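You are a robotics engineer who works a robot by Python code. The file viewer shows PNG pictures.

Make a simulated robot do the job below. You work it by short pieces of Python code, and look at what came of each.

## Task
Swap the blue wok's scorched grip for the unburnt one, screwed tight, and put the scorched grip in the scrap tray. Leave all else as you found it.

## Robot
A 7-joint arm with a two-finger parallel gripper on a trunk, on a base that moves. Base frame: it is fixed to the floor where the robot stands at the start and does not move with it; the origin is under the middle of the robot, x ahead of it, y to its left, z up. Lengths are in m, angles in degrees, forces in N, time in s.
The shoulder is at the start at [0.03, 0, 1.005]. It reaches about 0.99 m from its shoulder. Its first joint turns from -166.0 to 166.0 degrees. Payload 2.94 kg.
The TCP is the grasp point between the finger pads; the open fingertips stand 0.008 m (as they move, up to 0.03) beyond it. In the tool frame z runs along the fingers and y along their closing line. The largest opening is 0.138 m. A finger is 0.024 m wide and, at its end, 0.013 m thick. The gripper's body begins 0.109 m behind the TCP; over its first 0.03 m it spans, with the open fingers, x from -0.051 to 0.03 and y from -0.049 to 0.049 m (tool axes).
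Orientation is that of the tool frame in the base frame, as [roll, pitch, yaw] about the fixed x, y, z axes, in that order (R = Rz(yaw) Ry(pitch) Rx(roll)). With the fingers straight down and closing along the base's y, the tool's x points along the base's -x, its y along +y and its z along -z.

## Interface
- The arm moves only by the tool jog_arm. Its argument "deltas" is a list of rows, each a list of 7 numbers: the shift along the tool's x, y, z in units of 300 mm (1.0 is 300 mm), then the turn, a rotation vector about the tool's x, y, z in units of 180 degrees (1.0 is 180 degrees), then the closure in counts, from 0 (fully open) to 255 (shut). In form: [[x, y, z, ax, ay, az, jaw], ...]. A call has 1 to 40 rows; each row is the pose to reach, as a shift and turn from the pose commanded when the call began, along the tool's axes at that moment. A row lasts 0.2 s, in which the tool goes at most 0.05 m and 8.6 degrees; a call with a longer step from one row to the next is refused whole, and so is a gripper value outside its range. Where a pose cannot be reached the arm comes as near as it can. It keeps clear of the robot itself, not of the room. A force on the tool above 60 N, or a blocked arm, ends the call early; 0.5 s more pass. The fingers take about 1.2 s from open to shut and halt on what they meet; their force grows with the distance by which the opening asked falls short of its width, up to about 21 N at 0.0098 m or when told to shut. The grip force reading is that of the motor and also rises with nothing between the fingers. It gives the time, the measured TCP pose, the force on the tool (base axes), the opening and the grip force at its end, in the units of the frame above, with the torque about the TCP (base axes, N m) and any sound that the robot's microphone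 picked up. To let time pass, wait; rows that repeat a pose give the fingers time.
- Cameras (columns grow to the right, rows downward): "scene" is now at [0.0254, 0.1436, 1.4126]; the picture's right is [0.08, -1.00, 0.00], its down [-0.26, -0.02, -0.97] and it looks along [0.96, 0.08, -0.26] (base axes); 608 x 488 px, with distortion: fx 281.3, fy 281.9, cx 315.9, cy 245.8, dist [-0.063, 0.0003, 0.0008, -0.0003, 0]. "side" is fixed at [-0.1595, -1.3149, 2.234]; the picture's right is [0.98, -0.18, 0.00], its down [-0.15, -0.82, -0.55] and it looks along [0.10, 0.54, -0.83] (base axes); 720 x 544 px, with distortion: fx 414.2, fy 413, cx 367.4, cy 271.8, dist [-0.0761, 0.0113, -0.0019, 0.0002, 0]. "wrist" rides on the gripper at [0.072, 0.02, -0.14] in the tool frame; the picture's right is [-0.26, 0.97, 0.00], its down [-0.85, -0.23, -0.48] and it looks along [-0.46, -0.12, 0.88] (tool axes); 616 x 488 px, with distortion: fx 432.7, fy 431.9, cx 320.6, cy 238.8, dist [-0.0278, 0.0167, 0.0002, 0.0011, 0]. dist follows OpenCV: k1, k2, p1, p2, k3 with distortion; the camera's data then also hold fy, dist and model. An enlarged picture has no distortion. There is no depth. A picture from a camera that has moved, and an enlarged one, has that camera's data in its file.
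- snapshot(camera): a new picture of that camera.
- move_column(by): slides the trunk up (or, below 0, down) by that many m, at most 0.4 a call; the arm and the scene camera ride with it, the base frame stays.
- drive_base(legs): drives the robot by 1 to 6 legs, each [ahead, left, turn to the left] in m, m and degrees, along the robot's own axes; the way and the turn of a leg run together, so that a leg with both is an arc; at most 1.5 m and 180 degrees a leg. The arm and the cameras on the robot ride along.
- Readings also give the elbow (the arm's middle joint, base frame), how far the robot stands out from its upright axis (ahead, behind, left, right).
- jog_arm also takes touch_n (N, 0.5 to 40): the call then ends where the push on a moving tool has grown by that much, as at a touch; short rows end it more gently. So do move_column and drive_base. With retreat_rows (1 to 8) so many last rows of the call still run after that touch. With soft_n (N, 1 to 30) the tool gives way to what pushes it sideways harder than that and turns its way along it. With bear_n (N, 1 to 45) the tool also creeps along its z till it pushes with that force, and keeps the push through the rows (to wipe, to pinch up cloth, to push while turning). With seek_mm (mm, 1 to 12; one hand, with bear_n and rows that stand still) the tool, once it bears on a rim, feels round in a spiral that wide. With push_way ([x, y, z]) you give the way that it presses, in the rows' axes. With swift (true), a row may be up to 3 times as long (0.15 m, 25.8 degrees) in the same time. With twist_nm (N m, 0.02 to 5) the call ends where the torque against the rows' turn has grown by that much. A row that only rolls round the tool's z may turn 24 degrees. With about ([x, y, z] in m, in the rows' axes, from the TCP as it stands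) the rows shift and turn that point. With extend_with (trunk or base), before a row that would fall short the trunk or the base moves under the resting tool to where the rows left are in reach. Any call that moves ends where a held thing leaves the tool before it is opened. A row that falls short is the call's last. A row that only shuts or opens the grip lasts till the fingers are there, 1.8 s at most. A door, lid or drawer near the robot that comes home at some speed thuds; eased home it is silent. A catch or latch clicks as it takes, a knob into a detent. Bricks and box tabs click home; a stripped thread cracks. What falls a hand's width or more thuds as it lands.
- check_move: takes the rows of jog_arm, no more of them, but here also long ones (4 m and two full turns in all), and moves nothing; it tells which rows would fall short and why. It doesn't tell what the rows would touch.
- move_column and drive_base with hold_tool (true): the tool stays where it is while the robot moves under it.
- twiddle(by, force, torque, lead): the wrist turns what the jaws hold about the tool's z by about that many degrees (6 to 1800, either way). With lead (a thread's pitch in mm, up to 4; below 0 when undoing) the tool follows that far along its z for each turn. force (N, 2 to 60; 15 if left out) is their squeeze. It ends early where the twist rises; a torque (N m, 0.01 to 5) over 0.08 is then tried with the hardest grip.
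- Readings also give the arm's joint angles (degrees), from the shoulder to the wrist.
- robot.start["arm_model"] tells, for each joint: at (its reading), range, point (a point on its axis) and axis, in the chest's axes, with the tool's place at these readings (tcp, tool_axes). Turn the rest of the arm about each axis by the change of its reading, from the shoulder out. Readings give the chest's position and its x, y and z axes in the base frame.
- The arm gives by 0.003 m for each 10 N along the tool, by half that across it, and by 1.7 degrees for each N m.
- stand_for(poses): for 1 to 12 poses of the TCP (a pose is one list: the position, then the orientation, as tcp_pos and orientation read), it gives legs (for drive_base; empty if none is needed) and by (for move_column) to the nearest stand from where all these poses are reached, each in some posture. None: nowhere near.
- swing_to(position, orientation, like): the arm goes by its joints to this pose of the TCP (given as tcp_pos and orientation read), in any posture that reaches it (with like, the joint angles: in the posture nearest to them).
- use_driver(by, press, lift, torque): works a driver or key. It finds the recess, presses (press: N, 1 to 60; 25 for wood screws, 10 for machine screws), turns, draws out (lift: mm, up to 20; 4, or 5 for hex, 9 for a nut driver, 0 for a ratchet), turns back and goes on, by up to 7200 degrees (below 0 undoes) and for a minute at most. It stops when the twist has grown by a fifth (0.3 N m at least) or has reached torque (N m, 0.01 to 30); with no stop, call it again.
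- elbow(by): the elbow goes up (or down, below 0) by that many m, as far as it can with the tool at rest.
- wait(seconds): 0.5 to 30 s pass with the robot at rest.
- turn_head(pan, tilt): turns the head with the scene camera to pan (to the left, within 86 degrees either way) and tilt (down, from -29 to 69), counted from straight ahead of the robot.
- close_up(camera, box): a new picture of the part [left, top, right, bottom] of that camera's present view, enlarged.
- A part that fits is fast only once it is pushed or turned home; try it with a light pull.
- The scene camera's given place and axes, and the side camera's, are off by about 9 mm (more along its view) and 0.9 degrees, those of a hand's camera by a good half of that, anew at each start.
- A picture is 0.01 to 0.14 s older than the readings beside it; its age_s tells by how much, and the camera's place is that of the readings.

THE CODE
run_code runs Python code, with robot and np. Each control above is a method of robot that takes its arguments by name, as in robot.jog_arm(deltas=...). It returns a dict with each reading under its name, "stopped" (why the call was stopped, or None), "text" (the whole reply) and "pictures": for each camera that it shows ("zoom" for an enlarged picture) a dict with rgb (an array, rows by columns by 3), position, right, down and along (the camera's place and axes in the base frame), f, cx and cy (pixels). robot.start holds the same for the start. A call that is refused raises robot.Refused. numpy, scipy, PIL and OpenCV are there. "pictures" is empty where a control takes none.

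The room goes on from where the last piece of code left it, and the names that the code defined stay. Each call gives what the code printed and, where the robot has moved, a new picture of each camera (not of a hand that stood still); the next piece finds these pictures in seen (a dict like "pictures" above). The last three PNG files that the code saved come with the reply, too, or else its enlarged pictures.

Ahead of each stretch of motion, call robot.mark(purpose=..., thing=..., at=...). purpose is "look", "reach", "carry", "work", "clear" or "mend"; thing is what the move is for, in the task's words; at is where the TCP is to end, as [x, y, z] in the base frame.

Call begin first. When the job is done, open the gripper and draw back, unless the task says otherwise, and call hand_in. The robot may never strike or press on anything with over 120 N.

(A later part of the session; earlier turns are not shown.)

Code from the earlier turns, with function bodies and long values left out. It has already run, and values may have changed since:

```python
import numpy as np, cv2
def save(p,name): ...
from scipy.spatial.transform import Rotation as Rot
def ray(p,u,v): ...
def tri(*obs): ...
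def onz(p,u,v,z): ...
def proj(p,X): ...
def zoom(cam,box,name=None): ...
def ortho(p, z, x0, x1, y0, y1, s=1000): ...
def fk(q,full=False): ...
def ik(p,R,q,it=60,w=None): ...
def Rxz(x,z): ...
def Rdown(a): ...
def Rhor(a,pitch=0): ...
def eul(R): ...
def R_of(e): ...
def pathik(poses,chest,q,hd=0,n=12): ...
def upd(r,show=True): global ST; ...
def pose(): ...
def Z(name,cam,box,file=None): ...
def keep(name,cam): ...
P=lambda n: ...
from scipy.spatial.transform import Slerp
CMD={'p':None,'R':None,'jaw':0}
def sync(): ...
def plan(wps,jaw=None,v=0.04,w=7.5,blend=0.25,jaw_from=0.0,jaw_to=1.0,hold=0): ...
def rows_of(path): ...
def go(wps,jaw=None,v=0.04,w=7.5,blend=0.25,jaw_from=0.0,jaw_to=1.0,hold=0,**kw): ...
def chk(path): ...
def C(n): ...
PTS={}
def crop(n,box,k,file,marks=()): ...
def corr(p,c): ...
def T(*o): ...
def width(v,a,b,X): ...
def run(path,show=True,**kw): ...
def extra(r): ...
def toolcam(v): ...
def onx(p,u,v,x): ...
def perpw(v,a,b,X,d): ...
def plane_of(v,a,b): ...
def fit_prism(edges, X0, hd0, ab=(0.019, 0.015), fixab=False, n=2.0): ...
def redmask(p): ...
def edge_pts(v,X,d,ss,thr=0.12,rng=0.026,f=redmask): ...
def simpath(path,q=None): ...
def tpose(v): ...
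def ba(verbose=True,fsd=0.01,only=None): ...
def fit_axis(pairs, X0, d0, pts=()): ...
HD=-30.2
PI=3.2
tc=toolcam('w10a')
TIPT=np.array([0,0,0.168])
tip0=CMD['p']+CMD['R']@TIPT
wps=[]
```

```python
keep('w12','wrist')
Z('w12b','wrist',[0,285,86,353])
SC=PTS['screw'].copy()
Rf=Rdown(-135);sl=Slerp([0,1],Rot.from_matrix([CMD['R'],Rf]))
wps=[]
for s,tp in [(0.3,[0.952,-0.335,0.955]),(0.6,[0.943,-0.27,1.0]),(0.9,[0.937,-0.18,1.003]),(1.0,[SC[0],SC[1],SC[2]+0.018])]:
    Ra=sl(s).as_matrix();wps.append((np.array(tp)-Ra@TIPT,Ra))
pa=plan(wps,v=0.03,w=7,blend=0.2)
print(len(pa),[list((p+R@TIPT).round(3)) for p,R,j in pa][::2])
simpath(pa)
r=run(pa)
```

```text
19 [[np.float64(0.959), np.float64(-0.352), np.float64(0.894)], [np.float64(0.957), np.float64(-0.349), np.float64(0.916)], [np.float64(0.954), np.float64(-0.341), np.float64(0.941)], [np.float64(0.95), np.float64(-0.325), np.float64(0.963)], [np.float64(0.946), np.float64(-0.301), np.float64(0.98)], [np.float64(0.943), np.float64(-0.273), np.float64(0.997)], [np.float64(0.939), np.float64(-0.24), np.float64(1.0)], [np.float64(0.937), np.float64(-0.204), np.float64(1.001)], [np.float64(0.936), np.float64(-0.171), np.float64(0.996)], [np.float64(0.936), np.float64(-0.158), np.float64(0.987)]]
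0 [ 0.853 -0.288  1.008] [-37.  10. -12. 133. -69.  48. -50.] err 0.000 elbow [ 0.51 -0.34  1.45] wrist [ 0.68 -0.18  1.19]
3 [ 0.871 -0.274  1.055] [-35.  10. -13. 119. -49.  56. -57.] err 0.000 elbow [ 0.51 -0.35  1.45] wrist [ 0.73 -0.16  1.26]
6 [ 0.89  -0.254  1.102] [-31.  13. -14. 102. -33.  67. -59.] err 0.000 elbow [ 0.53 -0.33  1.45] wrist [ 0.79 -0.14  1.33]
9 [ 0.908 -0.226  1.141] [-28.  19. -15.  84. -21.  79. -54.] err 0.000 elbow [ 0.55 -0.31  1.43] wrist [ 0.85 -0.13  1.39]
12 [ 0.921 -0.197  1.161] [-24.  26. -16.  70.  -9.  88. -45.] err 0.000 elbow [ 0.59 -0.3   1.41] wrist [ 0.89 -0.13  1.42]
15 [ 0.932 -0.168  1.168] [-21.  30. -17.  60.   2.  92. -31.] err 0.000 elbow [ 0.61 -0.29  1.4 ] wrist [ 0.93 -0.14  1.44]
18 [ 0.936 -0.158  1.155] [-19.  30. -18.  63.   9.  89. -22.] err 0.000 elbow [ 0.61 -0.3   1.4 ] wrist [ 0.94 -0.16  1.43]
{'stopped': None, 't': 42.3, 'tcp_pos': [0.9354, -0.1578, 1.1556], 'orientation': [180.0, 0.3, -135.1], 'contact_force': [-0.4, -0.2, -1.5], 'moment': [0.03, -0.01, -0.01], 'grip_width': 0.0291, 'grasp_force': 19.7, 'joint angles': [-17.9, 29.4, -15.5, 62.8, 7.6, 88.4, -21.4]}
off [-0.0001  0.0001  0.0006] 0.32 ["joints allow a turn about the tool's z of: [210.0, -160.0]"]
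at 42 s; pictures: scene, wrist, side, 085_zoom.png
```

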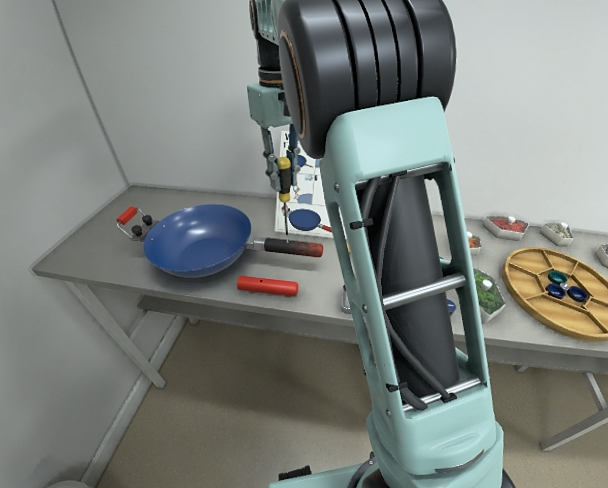

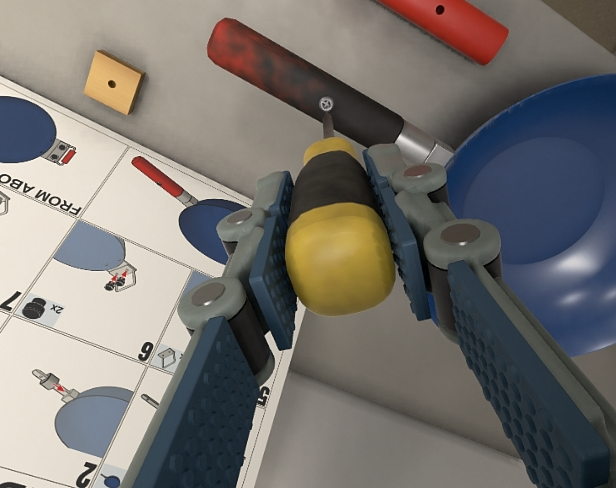

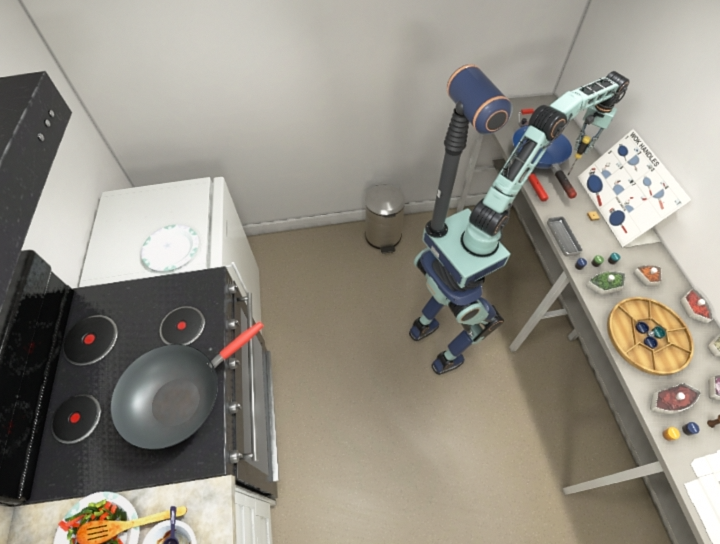

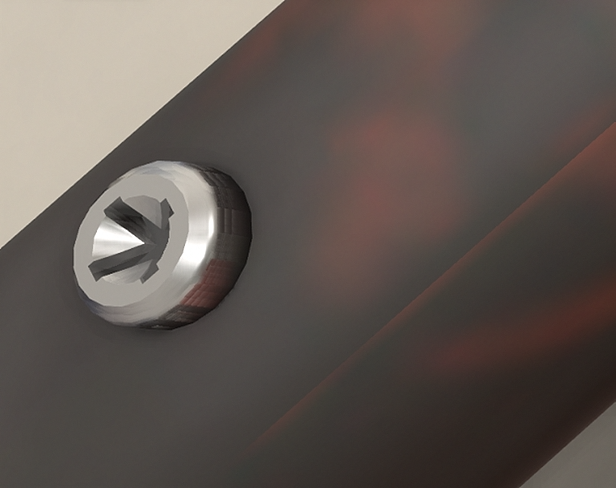

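```python
keep('w13','wrist');keep('s13','scene')
Z('w13a','wrist',[292,80,362,136],'a.png')
Z('s13a','scene',[262,212,312,252],'b.png')
Z('d13a','side',[545,150,600,195],'c.png')
```

```text
at 42 s; pictures: a.png, b.png, c.png
```

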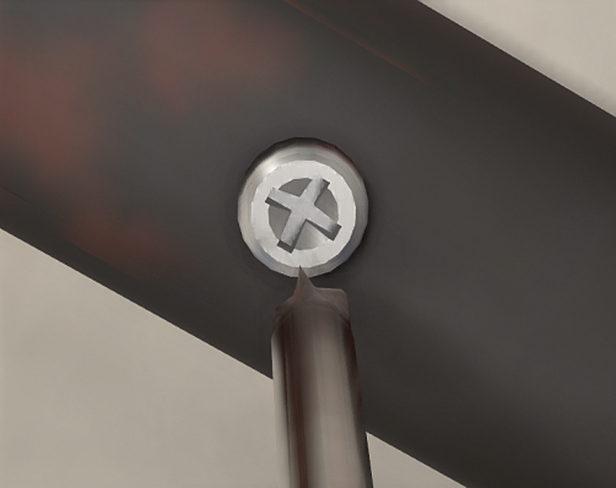

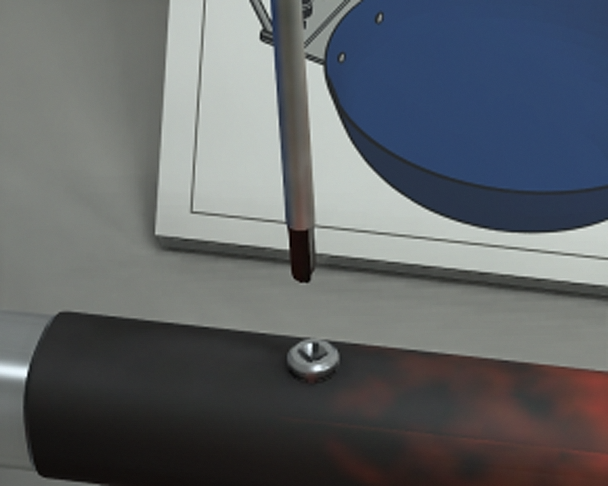

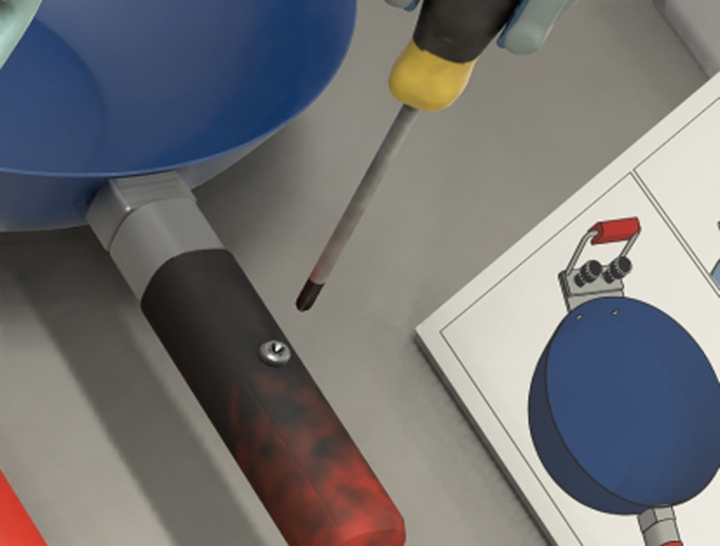

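```python
tp=T(('w13a',309,296),('s13a',302,280),('d13a',303,308));sc=T(('w13a',303,213),('s13a',313,350),('d13a',276,348));print(tp,sc,sc[0]-tp[0])
t,R=tpose('w13');print(t,R.T@(tp[0]-t),R.T@(sc[0]-t),CMD['p'],eul(R),eul(CMD['R']))
print(T(('w12b',132,237),('w13a',303,213),('w6b',142,312),('w5b',321,281),('w9b',90,161)))
print('head dia',width('w13a',(237,207),(369,207),sc[0]))
```

```text
(array([ 0.9384, -0.1552,  0.9865]), [0.0002, 0.0003, 0.0004]) (array([ 0.9357, -0.1568,  0.969 ]), [0.0002, 0.0006, 0.0007]) [-0.0027 -0.0016 -0.0174]
[ 0.9358 -0.1577  1.1545] [-0.0029 -0.0003  0.1681] [0.0003 0.0005 0.1855] [ 0.9355 -0.1579  1.1552] [ 179.9441    0.2731 -135.2753] [-179.9999    0.09   -135.03  ]
(array([ 0.9362, -0.1578,  0.9692]), [0.0011, 0.0012, 0.0018, 0.001, 0.0014])
head dia 0.010879042409882885
at 42 s; pictures: none, as the robot has not moved
```

```python
base=CMD['p']+np.array([-0.0027,-0.0016,-0.0174])   # TCP with the tip level with the head's top
robot.mark(purpose='work',thing='screw of the scorched grip',at=[float(a) for a in base])
r=go([(base+[0,0,0.004],None)],v=0.006)
r=go([(base+[0,0,-0.008],None)],v=0.002,touch_n=9,hold=3)
print(r['text'])
Z('s14a','scene',[130,185,340,300],'a.png');Z('w14a','wrist',[292,80,362,136],'b.png')
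```

```text
{'stopped': None, 't': 43.7, 'tcp_pos': [0.9322, -0.1601, 1.1412], 'orientation': [-180.0, 0.2, -135.0], 'contact_force': [0.7, 0.3, -0.8], 'moment': [0.0, -0.01, -0.02], 'grip_width': 0.0291, 'grasp_force': 19.7, 'joint angles': [-18.2, 28.7, -15.4, 66.3, 7.4, 85.8, -21.6]}
off [-0.0006 -0.0006 -0.0006] 0.11 ["joints allow a turn about the tool's z of: [210.0, -160.0]"]
{'stopped': None, 't': 46.0, 'tcp_pos': [0.9341, -0.1594, 1.1308], 'orientation': [-179.7, 0.2, -135.0], 'contact_force': [0.0, -1.1, 4.2], 'moment': [-0.09, 0.02, -0.03], 'grip_width': 0.0291, 'grasp_force': 20.1, 'joint angles': [-18.3, 28.8, -15.3, 67.8, 7.2, 84.1, -21.6]}
off [0.0013 0.0001 0.001 ] 0.31 ['mean force: [-0.43, -0.54, 4.04]', "joints allow a turn about the tool's z of: [210.0, -160.0]"]
t: 46.0
tcp_pos: [0.9341, -0.1594, 1.1308]
orientation: [-179.7, 0.2, -135.0]
contact_force: [0.0, -1.1, 4.2]
mean force: [-0.43, -0.54, 4.04]
moment: [-0.09, 0.02, -0.03]
grip_width: 0.0291
grasp_force: 20.1
joint angles: [-18.3, 28.8, -15.3, 67.8, 7.2, 84.1, -21.6]
elbow: [0.6139, -0.3003, 1.4015]
joints allow a turn about the tool's z of: [210.0, -160.0]
trunk travel left (down, up): [-0.325, 0.129]
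robot x, y, heading: [0.4165, -0.4299, 19.4]
stands out: [0.629, 0.283, 0.283, 0.283]
chest position: [0.4173, -0.4297, 1.1038]
chest axes: [[0.9438, 0.3305, 0.0004], [-0.3305, 0.9438, 0.0001], [-0.0003, -0.0003, 1.0]]
head pan, tilt: [-10.0, 42.0]
at 46 s; pictures: scene, wrist, side, a.png, b.png
```

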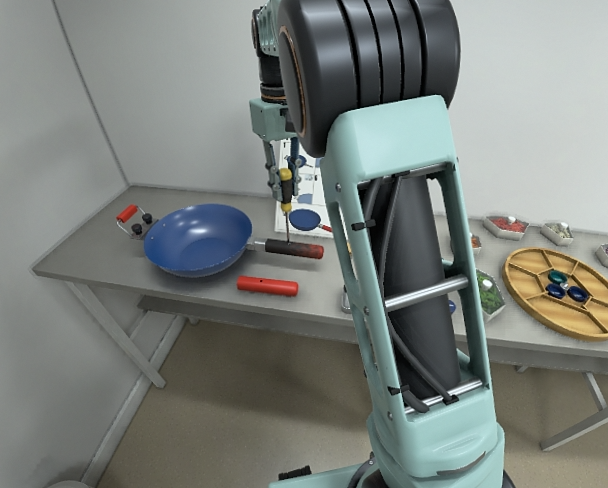

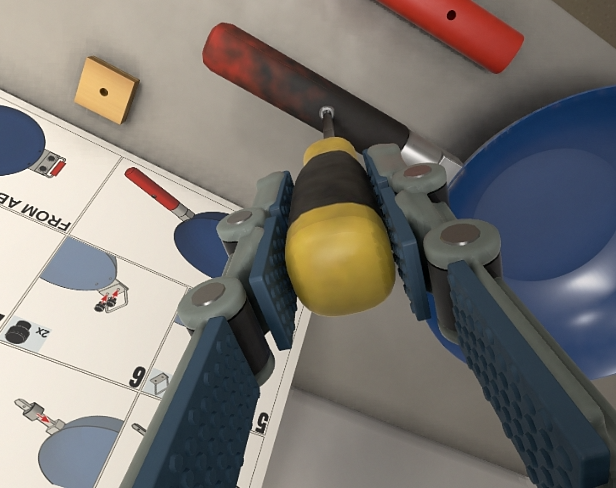

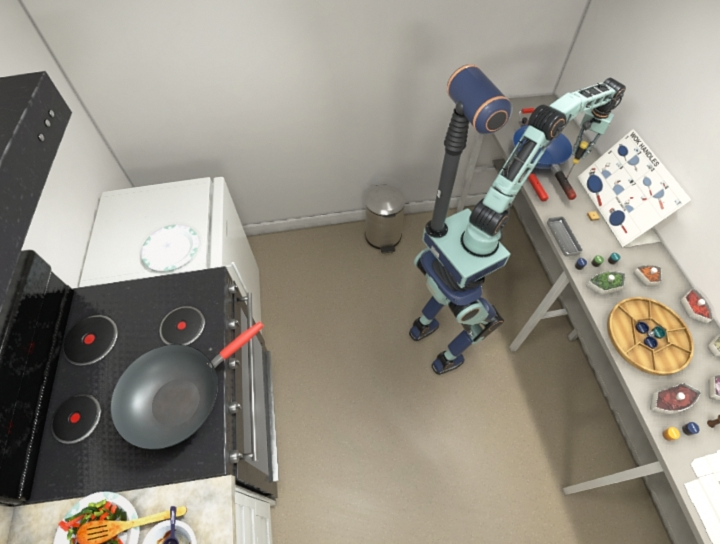

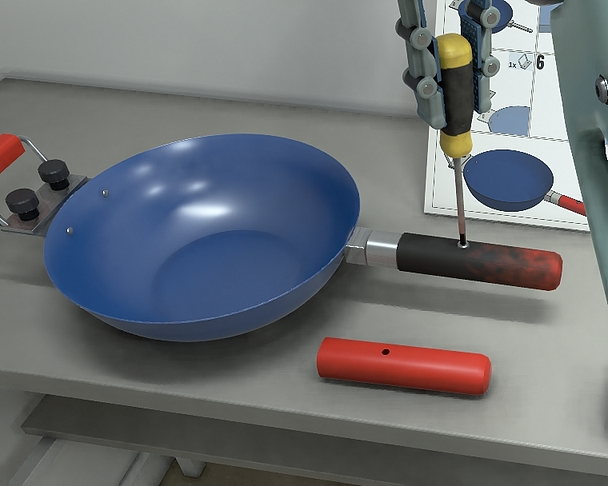

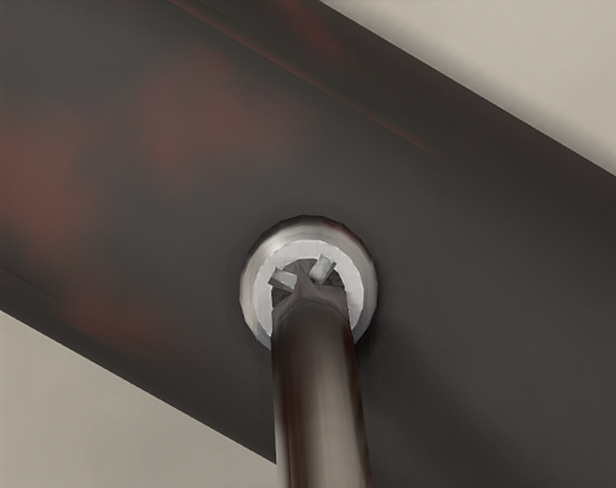

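```python
TIPT=np.array([-0.0029,-0.0003,0.168])
def spin(deg,step=4,dz=0.0,hold=2,show=False,**kw):
    """turn about the vertical through the driver's tip; deg>0 is anticlockwise from above"""
    tp=CMD['p']+CMD['R']@TIPT;n=max(1,int(np.ceil(abs(deg)/step)));path=[]
    ax=-(CMD['R']@DAX)
    for k in range(1,n+1):
        Rk=Rot.from_rotvec(ax*np.radians(deg*k/n)).as_matrix()@CMD['R'];path.append((tp+[0,0,dz*k/n]-Rk@TIPT,Rk,CMD['jaw']))
    r=run(path+[path[-1]]*hold,show=show,**kw)
    print(r['stopped'],'yaw',r['orientation'][2],'z',r['tcp_pos'][2],'F',r.get('mean force',r['contact_force']),'M',r['moment'],'w',r['grip_width'],[l for l in extra(r) if 'joints allow' not in l and 'mean force' not in l])
    return r
DAX=np.array([-0.010,0,1]);DAX/=np.linalg.norm(DAX)
r=spin(45,step=6,twist_nm=0.2)
if not r['stopped']: r=spin(18,step=3,twist_nm=0.2)
Z('w15a','wrist',[292,80,362,136],'b.png');Z('s15a','scene',[245,205,335,270],'a.png')
```

```text
None yaw -90.0 z 1.1329 F [-0.44, -0.14, 3.58] M [0.02, -0.01, 0.0] w 0.0291 []
None yaw -72.2 z 1.1308 F [0.29, 0.15, 3.85] M [-0.04, -0.02, 0.0] w 0.0291 []
at 50 s; pictures: scene, wrist, side, b.png, a.png
```

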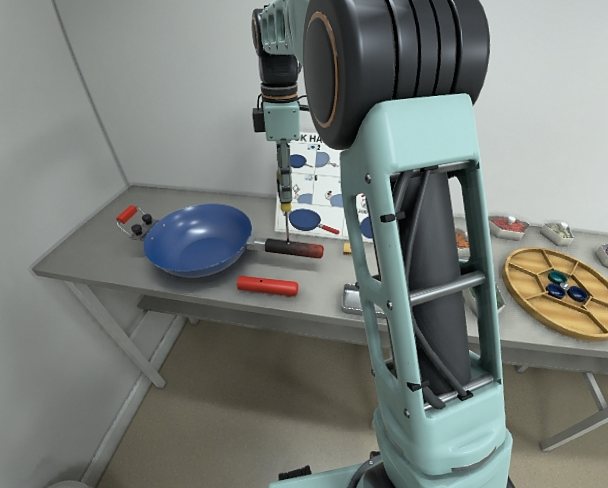

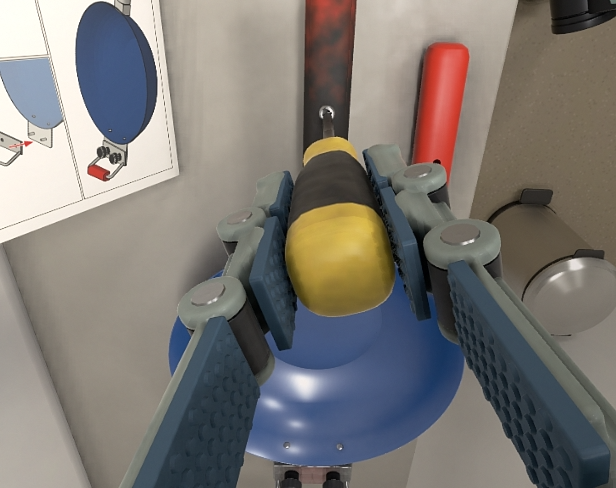

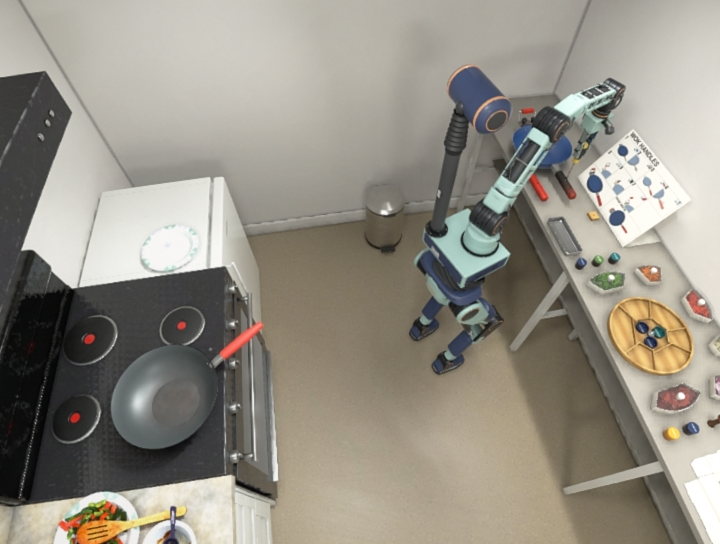

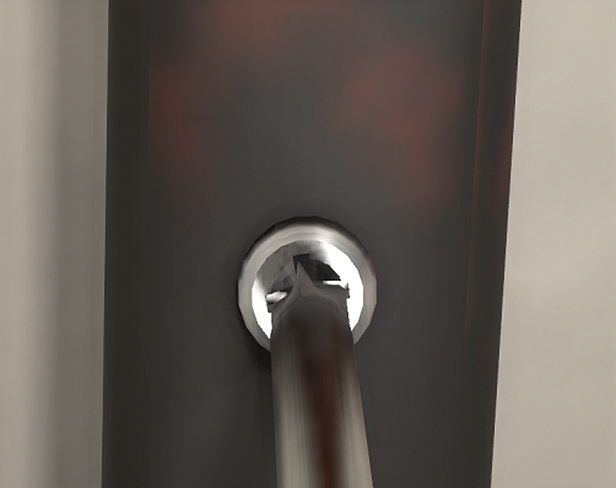

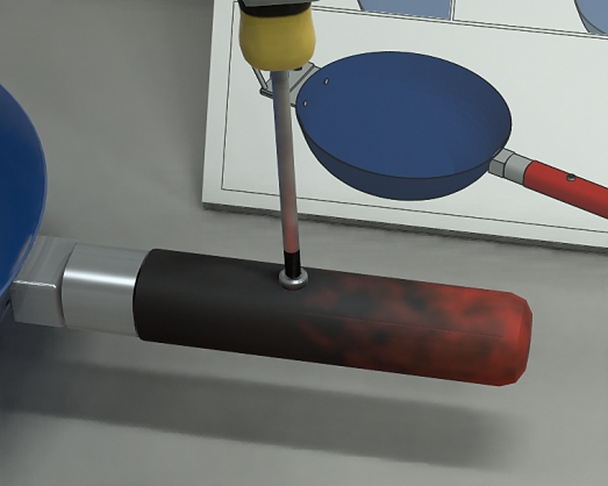

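```python
r=spin(12,step=2,twist_nm=0.35)
Z('w16a','wrist',[292,80,362,136],'b.png');Z('s16a','scene',[245,205,335,270],'a.png')
```

```text
None yaw -60.4 z 1.1329 F [-0.27, -0.33, 3.97] M [-0.11, 0.0, 0.0] w 0.0291 []
at 52 s; pictures: scene, wrist, side, b.png, a.png
```

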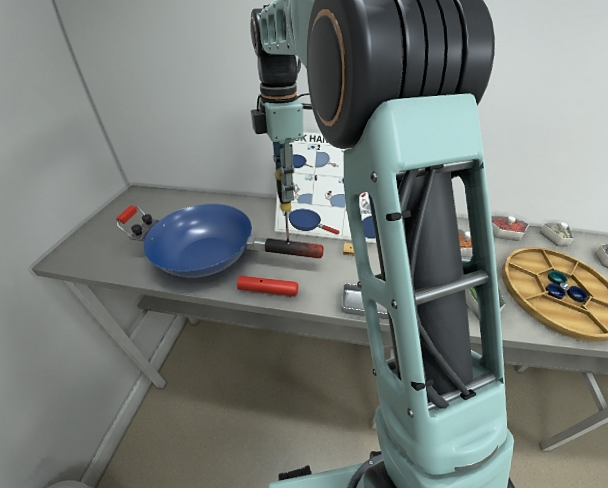

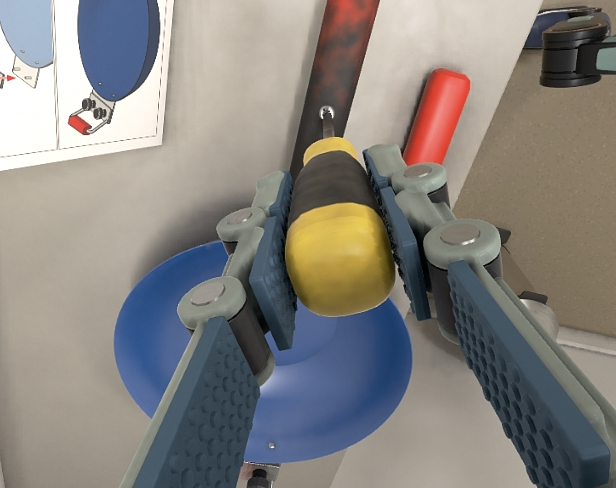

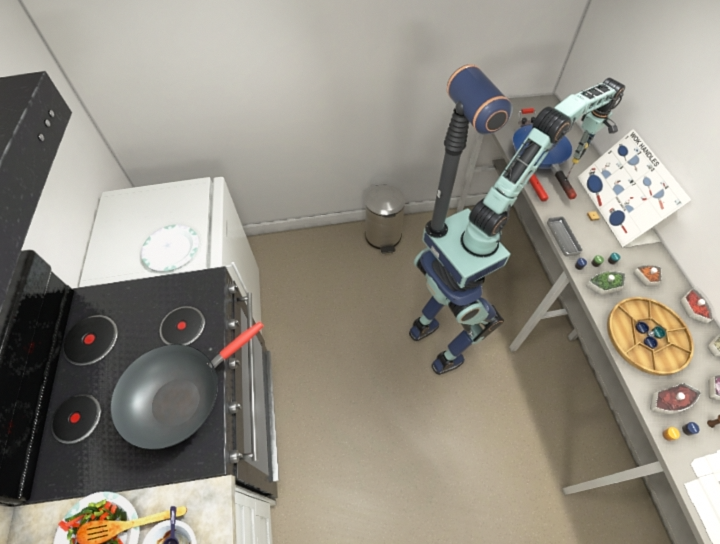

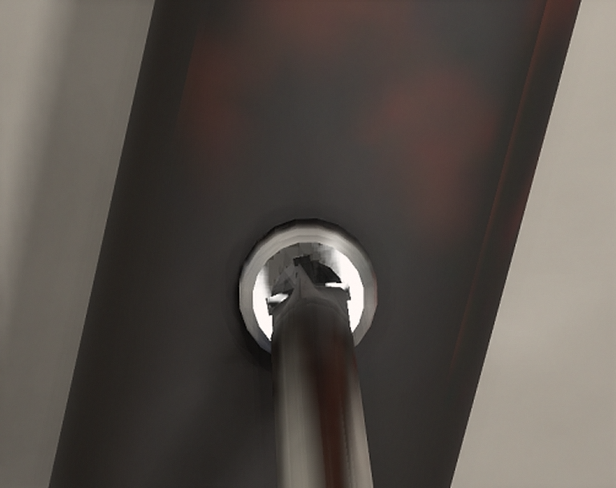

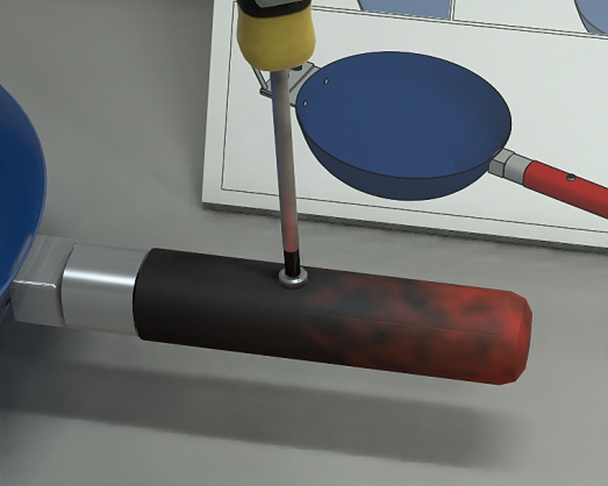

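```python
r=spin(60,step=6,twist_nm=0.35)
Z('w17a','wrist',[305,93,349,128],'b.png');Z('s17a','scene',[245,205,335,270],'a.png')
```

```text
None yaw 0.0 z 1.1322 F [-0.04, -1.2, 4.39] M [-0.15, -0.01, -0.01] w 0.0291 []
at 54 s; pictures: scene, wrist, side, b.png, a.png
```

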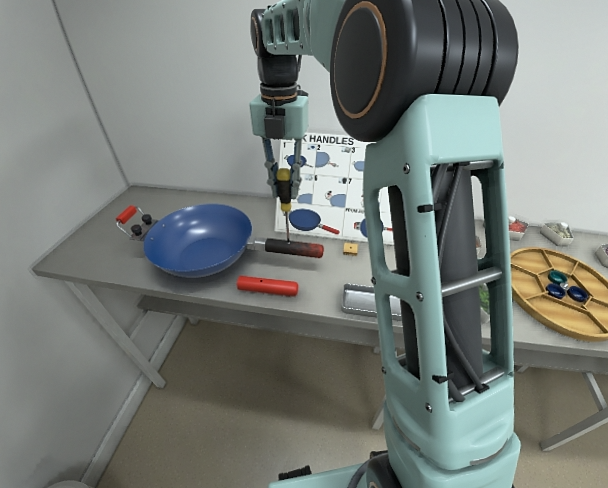

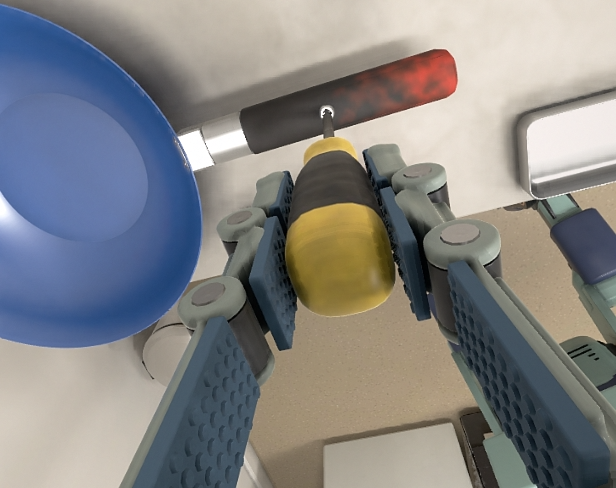

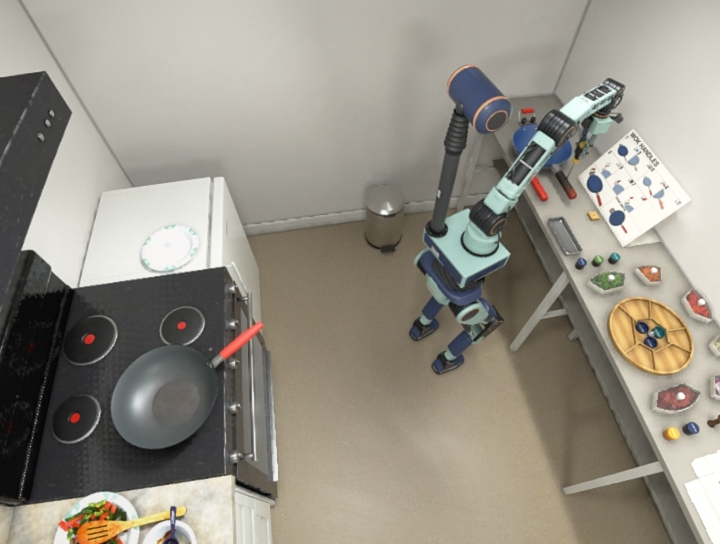

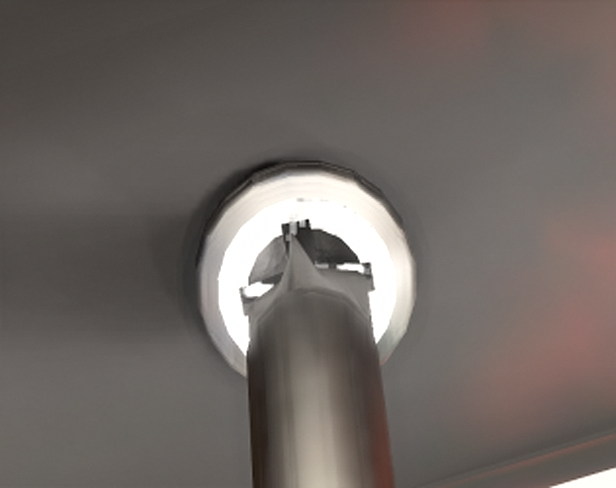

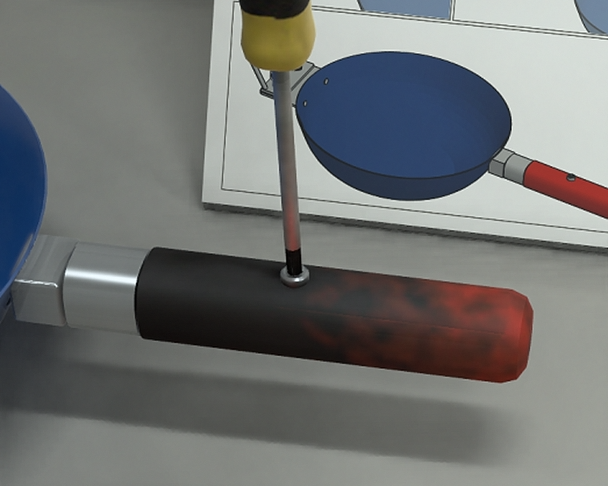

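```python
TIPW=base+Rdown(-135)@TIPT;print(TIPW,CMD['p']+CMD['R']@TIPT)
wps=[(TIPW+[0,0,0.005]-Rdown(0)@TIPT,Rdown(0))]
r=go(wps,v=0.004,show=False)
wps=[(TIPW+[0,0,0.005]-Rdown(a)@TIPT,Rdown(a)) for a in(-45,-90)]
r=go(wps,w=8,blend=0.05)
Z('w18a','wrist',[292,80,362,136],'b.png');Z('s18a','scene',[262,212,312,252],'a.png')
```

```text
[ 0.935  -0.1576  0.9698] [ 0.9358 -0.1577  0.9637]
{'stopped': None, 't': 58.7, 'tcp_pos': [0.936, -0.1608, 1.1392], 'orientation': [179.9, 0.0, -90.0], 'contact_force': [1.2, 0.4, -1.3], 'moment': [0.04, 0.01, -0.02], 'grip_width': 0.0291, 'grasp_force': 20.0, 'joint angles': [-13.7, 28.9, -8.4, 65.4, 4.1, 86.1, -64.7]}
off [ 0.0013 -0.0003 -0.0036] 0.1 ["joints allow a turn about the tool's z of: [260.0, -120.0]"]
at 59 s; pictures: scene, wrist, side, b.png, a.png
```

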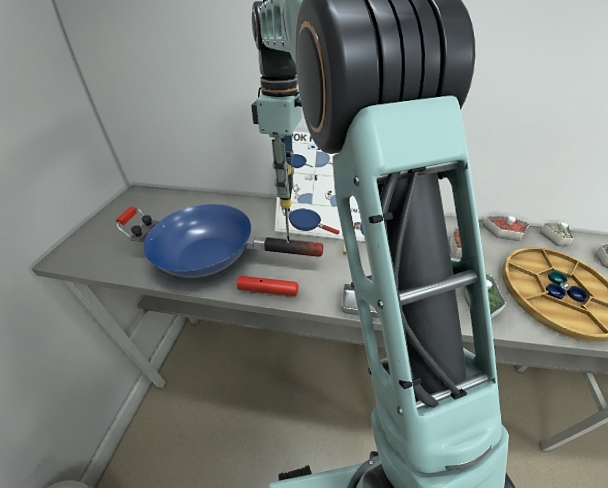

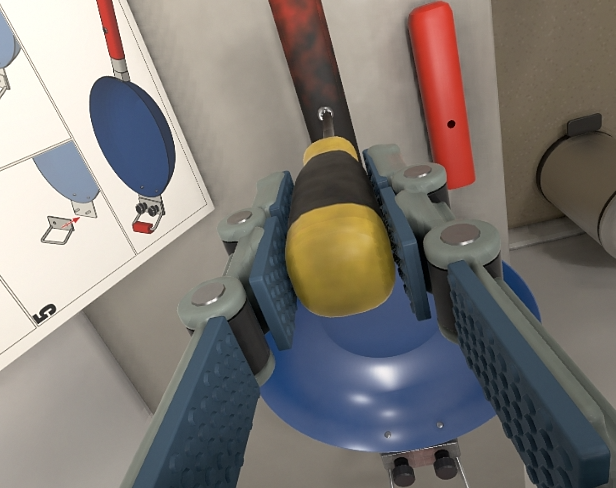

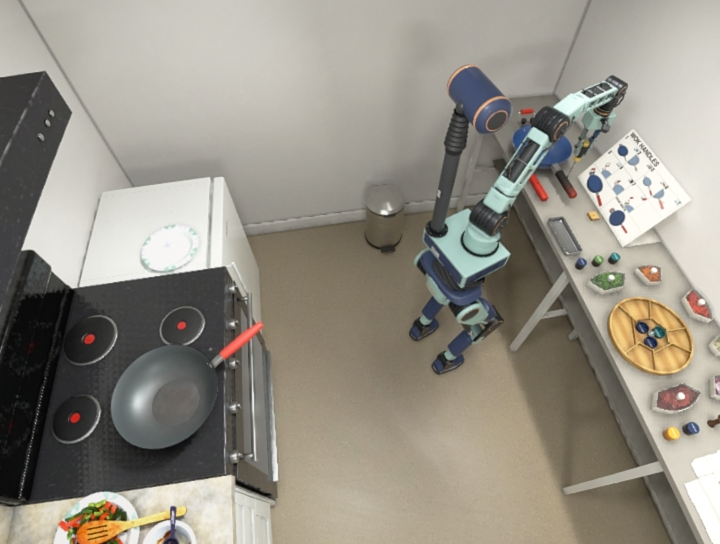

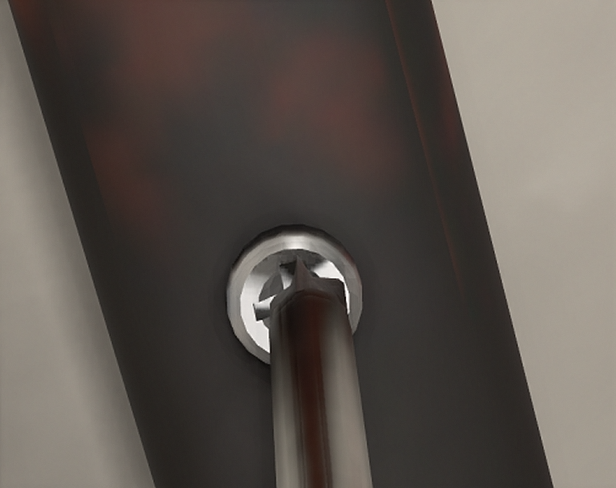

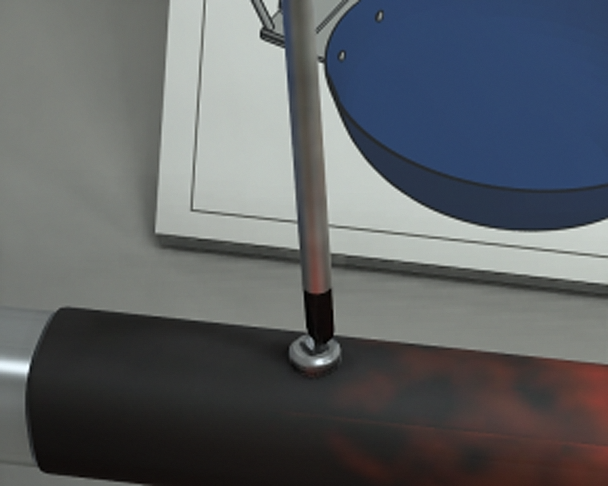

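```python
tp=T(('w18a',309,296),('s18a',321,345));sc=T(('w18a',295,298),('s18a',315,346));print(tp,sc,sc[0]-tp[0])
dl=sc[0]-tp[0]+[0,0,0.005]
r=go([(CMD['p']+dl,None)],v=0.004)
def prim(r):
    upd(r);sync();print(extra(r));return r
r=prim(robot.use_driver(by=-720,press=3,lift=5))
Z('w19a','wrist',[292,80,362,136],'b.png');Z('s19a','scene',[262,212,312,252],'a.png')
```

```text
(array([ 0.9345, -0.1588,  0.972 ]), [0.0003, 0.0003]) (array([ 0.9357, -0.1579,  0.9704]), [0.0004, 0.0004]) [ 0.0011  0.0009 -0.0015]
{'stopped': None, 't': 59.3, 'tcp_pos': [0.9368, -0.1592, 1.1448], 'orientation': [179.9, 0.0, -89.9], 'contact_force': [0.5, -0.3, -0.8], 'moment': [-0.03, -0.03, 0.0], 'grip_width': 0.0291, 'grasp_force': 20.0, 'joint angles': [-13.6, 29.2, -8.4, 64.3, 4.1, 87.0, -64.8]}
off [ 0.0006  0.0005 -0.0004] 0.12 ["joints allow a turn about the tool's z of: [260.0, -120.0]"]
{'stopped': None, 't': 117.7, 'tcp_pos': [0.9374, -0.156, 1.142], 'orientation': [179.8, -0.5, 4.4], 'contact_force': [-0.4, 0.4, -0.4], 'moment': [-0.01, 0.0, -0.01], 'grip_width': 0.0291, 'grasp_force': 19.4, 'joint angles': [2.6, 30.0, 19.4, 64.6, -10.0, 86.5, -150.1]}
['turned: -181.0']
at 118 s; pictures: scene, wrist, side, b.png, a.png
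```

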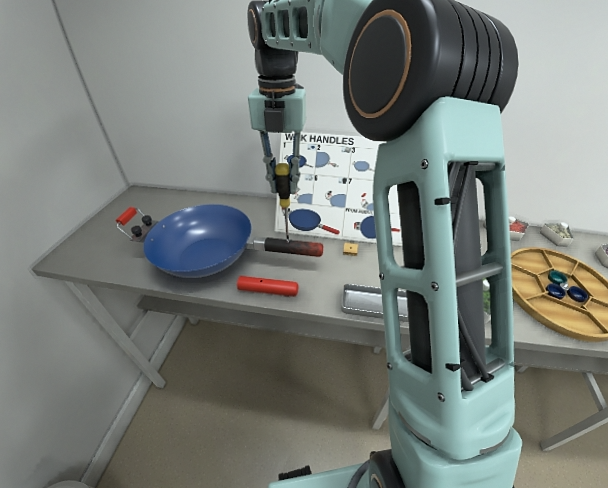

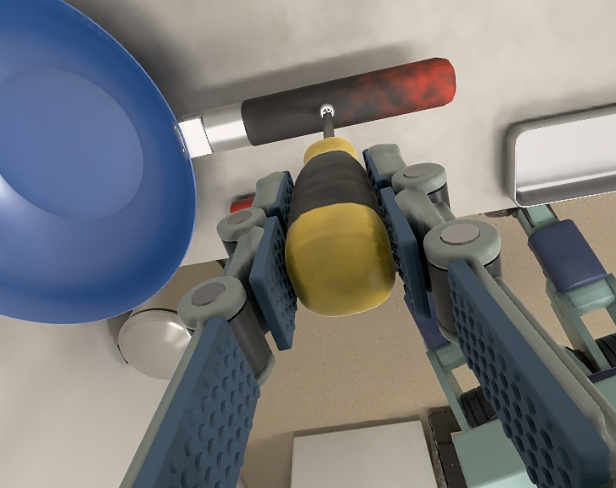

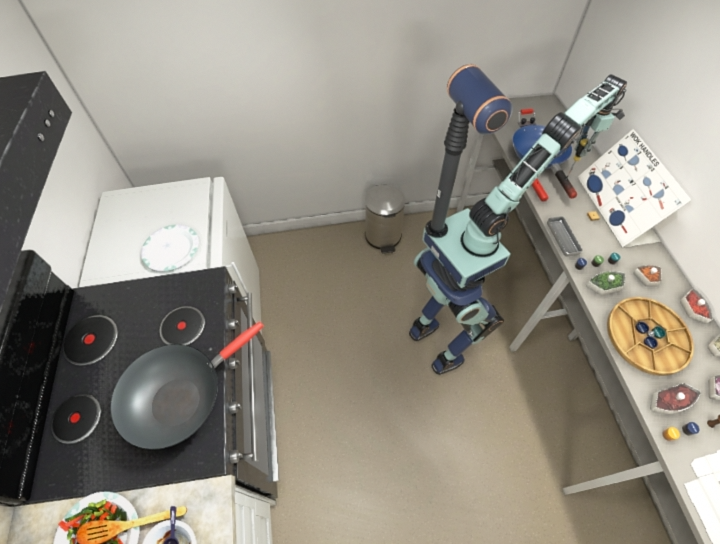

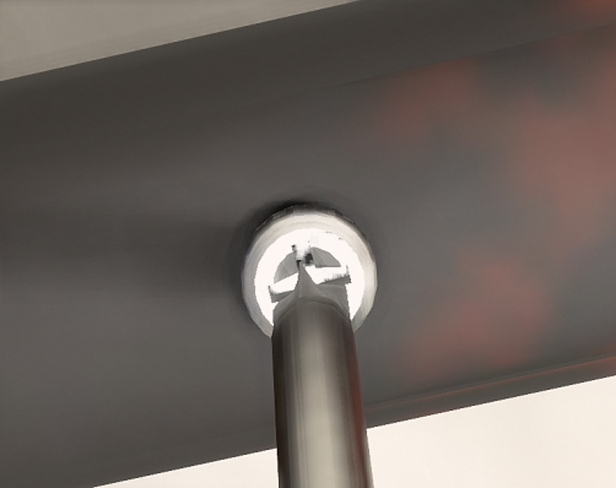

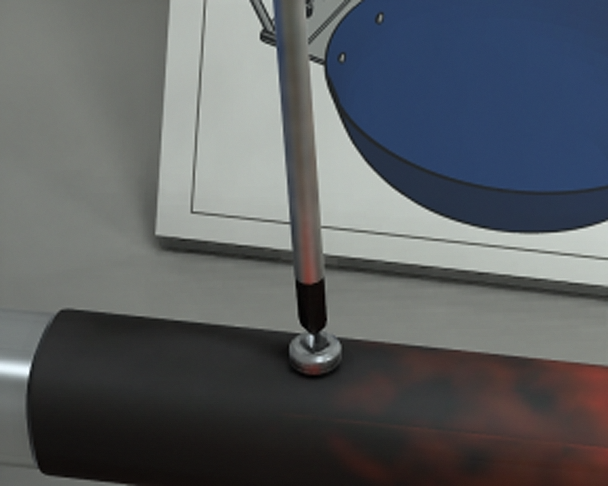

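```python
HD=-29;Rg=Rhor(HD,PI);PK=np.array([0.812,-0.256,0.898]);tipP=PK+Rg@TIPT;print(tipP)
robot.mark(purpose='carry',thing='screwdriver',at=[float(a) for a in PK])
t0=CMD['p']+CMD['R']@TIPT
wps=[(t0+[0,0,0.025]-CMD['R']@TIPT,CMD['R'])]
for tpp,Ra in [([0.95,-0.28,0.995],Rhor(-15,72)),([0.956,-0.33,0.94],Rhor(-26,52)),(tipP+[0,0,0.014],Rhor(HD,32)),(tipP+[0,0,0.009],Rhor(HD,16)),(tipP+[0,0,0.006],Rg)]:
    wps.append((np.array(tpp)-Ra@TIPT,Ra))
pa=plan(wps,v=0.03,w=6.5,blend=0.15)
print(len(pa));print(np.array([np.r_[p,p+R@TIPT] for p,R,j in pa]).round(3))
q=simpath(pa);chk(pa)
```

```text
[ 0.9587 -0.337   0.8857]
18
[[ 0.937 -0.156  1.149  0.936 -0.156  0.981]
 [ 0.935 -0.163  1.163  0.937 -0.164  0.995]
 [ 0.927 -0.188  1.164  0.941 -0.19   0.996]
 [ 0.919 -0.216  1.161  0.944 -0.221  0.995]
 [ 0.91  -0.243  1.158  0.948 -0.252  0.995]
 [ 0.901 -0.266  1.15   0.951 -0.28   0.991]
 [ 0.89  -0.273  1.13   0.953 -0.295  0.975]
 [ 0.88  -0.279  1.107  0.955 -0.31   0.96 ]
 [ 0.869 -0.284  1.083  0.956 -0.324  0.945]
 [ 0.859 -0.283  1.058  0.958 -0.332  0.931]
 [ 0.85  -0.277  1.032  0.959 -0.334  0.918]
 [ 0.84  -0.272  1.005  0.959 -0.336  0.906]
 [ 0.832 -0.267  0.982  0.96  -0.337  0.898]
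 [ 0.825 -0.263  0.963  0.96  -0.338  0.896]
 [ 0.819 -0.26   0.944  0.959 -0.337  0.895]
 [ 0.815 -0.258  0.924  0.96  -0.337  0.893]
 [ 0.813 -0.256  0.909  0.959 -0.337  0.892]
 [ 0.812 -0.256  0.904  0.959 -0.337  0.892]]
0 [ 0.937 -0.156  1.149] [   2.   30.   19.   63.  -10.   88. -150.] err 0.000 elbow [ 0.64 -0.35  1.4 ] wrist [ 0.93 -0.16  1.42]
3 [ 0.919 -0.216  1.161] [   6.   15.   17.   83.  -11.   75. -143.] err 0.000 elbow [ 0.57 -0.38  1.44] wrist [ 0.87 -0.21  1.43]
6 [ 0.89  -0.273  1.13 ] [   5.    2.   15.  108.  -22.   56. -123.] err 0.000 elbow [ 0.49 -0.4   1.46] wrist [ 0.78 -0.24  1.38]
9 [ 0.859 -0.283  1.058] [ -1.   2.  21. 129. -58.  48. -72.] err 0.000 elbow [ 0.48 -0.39  1.46] wrist [ 0.7  -0.2   1.26]
12 [ 0.832 -0.267  0.982] [-15.  23.  24. 137. -86.  70. -24.] err 0.000 elbow [ 0.58 -0.31  1.42] wrist [ 0.62 -0.15  1.11]
15 [ 0.815 -0.258  0.924] [-28.  50.  18. 133. -91.  94.   1.] err 0.000 elbow [ 0.64 -0.19  1.31] wrist [ 0.58 -0.13  0.97]
17 [ 0.812 -0.256  0.904] [-32.  59.  15. 128. -91.  99.   6.] err 0.000 elbow [ 0.64 -0.16  1.26] wrist [ 0.57 -0.12  0.92]
every row is in reach
at 118 s; pictures: scene, wrist, side
```

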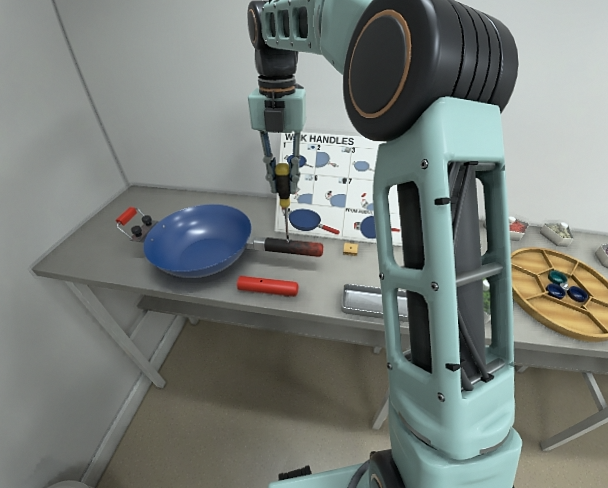

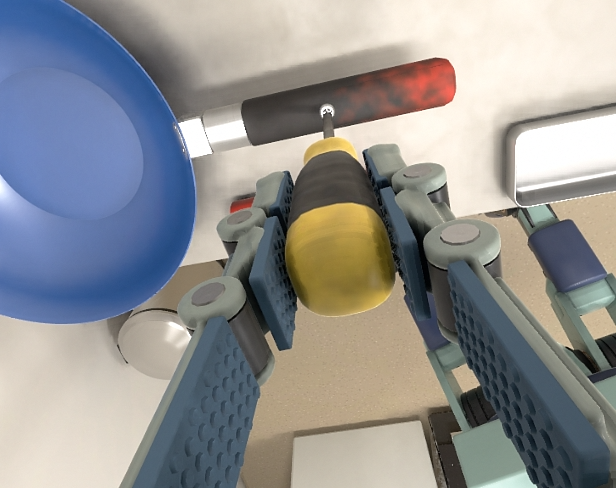

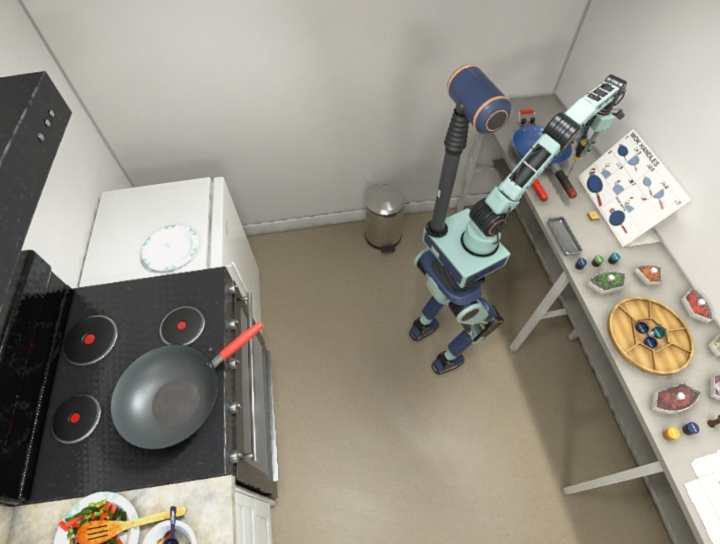

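```python
r=run(pa)
if not r['stopped']:
    r=go([(PK+[0,0,-0.003],Rg)],v=0.002,touch_n=3,hold=1)
    Z('w20a','wrist',[215,90,465,330],'a.png')
```

```text
{'stopped': None, 't': 121.8, 'tcp_pos': [0.8119, -0.2567, 0.9053], 'orientation': [177.8, -86.3, -26.7], 'contact_force': [0.2, 0.7, -0.5], 'moment': [0.03, 0.0, 0.0], 'grip_width': 0.0291, 'grasp_force': 19.7, 'joint angles': [-33.1, 57.8, 13.8, 128.7, -90.5, 98.0, 5.4]}
off [-0.0001 -0.0007  0.0013] 0.53 ["joints allow a turn about the tool's z of: [160.0, -170.0]"]
{'stopped': "stopped in row 7: the force on the tool changed by as much as was asked; the commanded pose now lies on the row's line, as far along as the tool got", 't': 123.7, 'tcp_pos': [0.8114, -0.2564, 0.8992], 'orientation': [-177.3, -86.5, -31.6], 'contact_force': [-0.7, -0.2, -1.3], 'moment': [0.02, 0.05, 0.01], 'grip_width': 0.0291, 'grasp_force': 19.7, 'joint angles': [-33.3, 59.2, 13.4, 128.3, -90.6, 98.1, 6.7]}
off [-0.0006 -0.0004  0.0042] 0.35 ["joints allow a turn about the tool's z of: [160.0, -170.0]", "stopped in row 7: the force on the tool changed by as much as was asked; the commanded pose now lies on the row's line, as far along as the tool got"]
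at 124 s; pictures: scene, wrist, side, a.png
```

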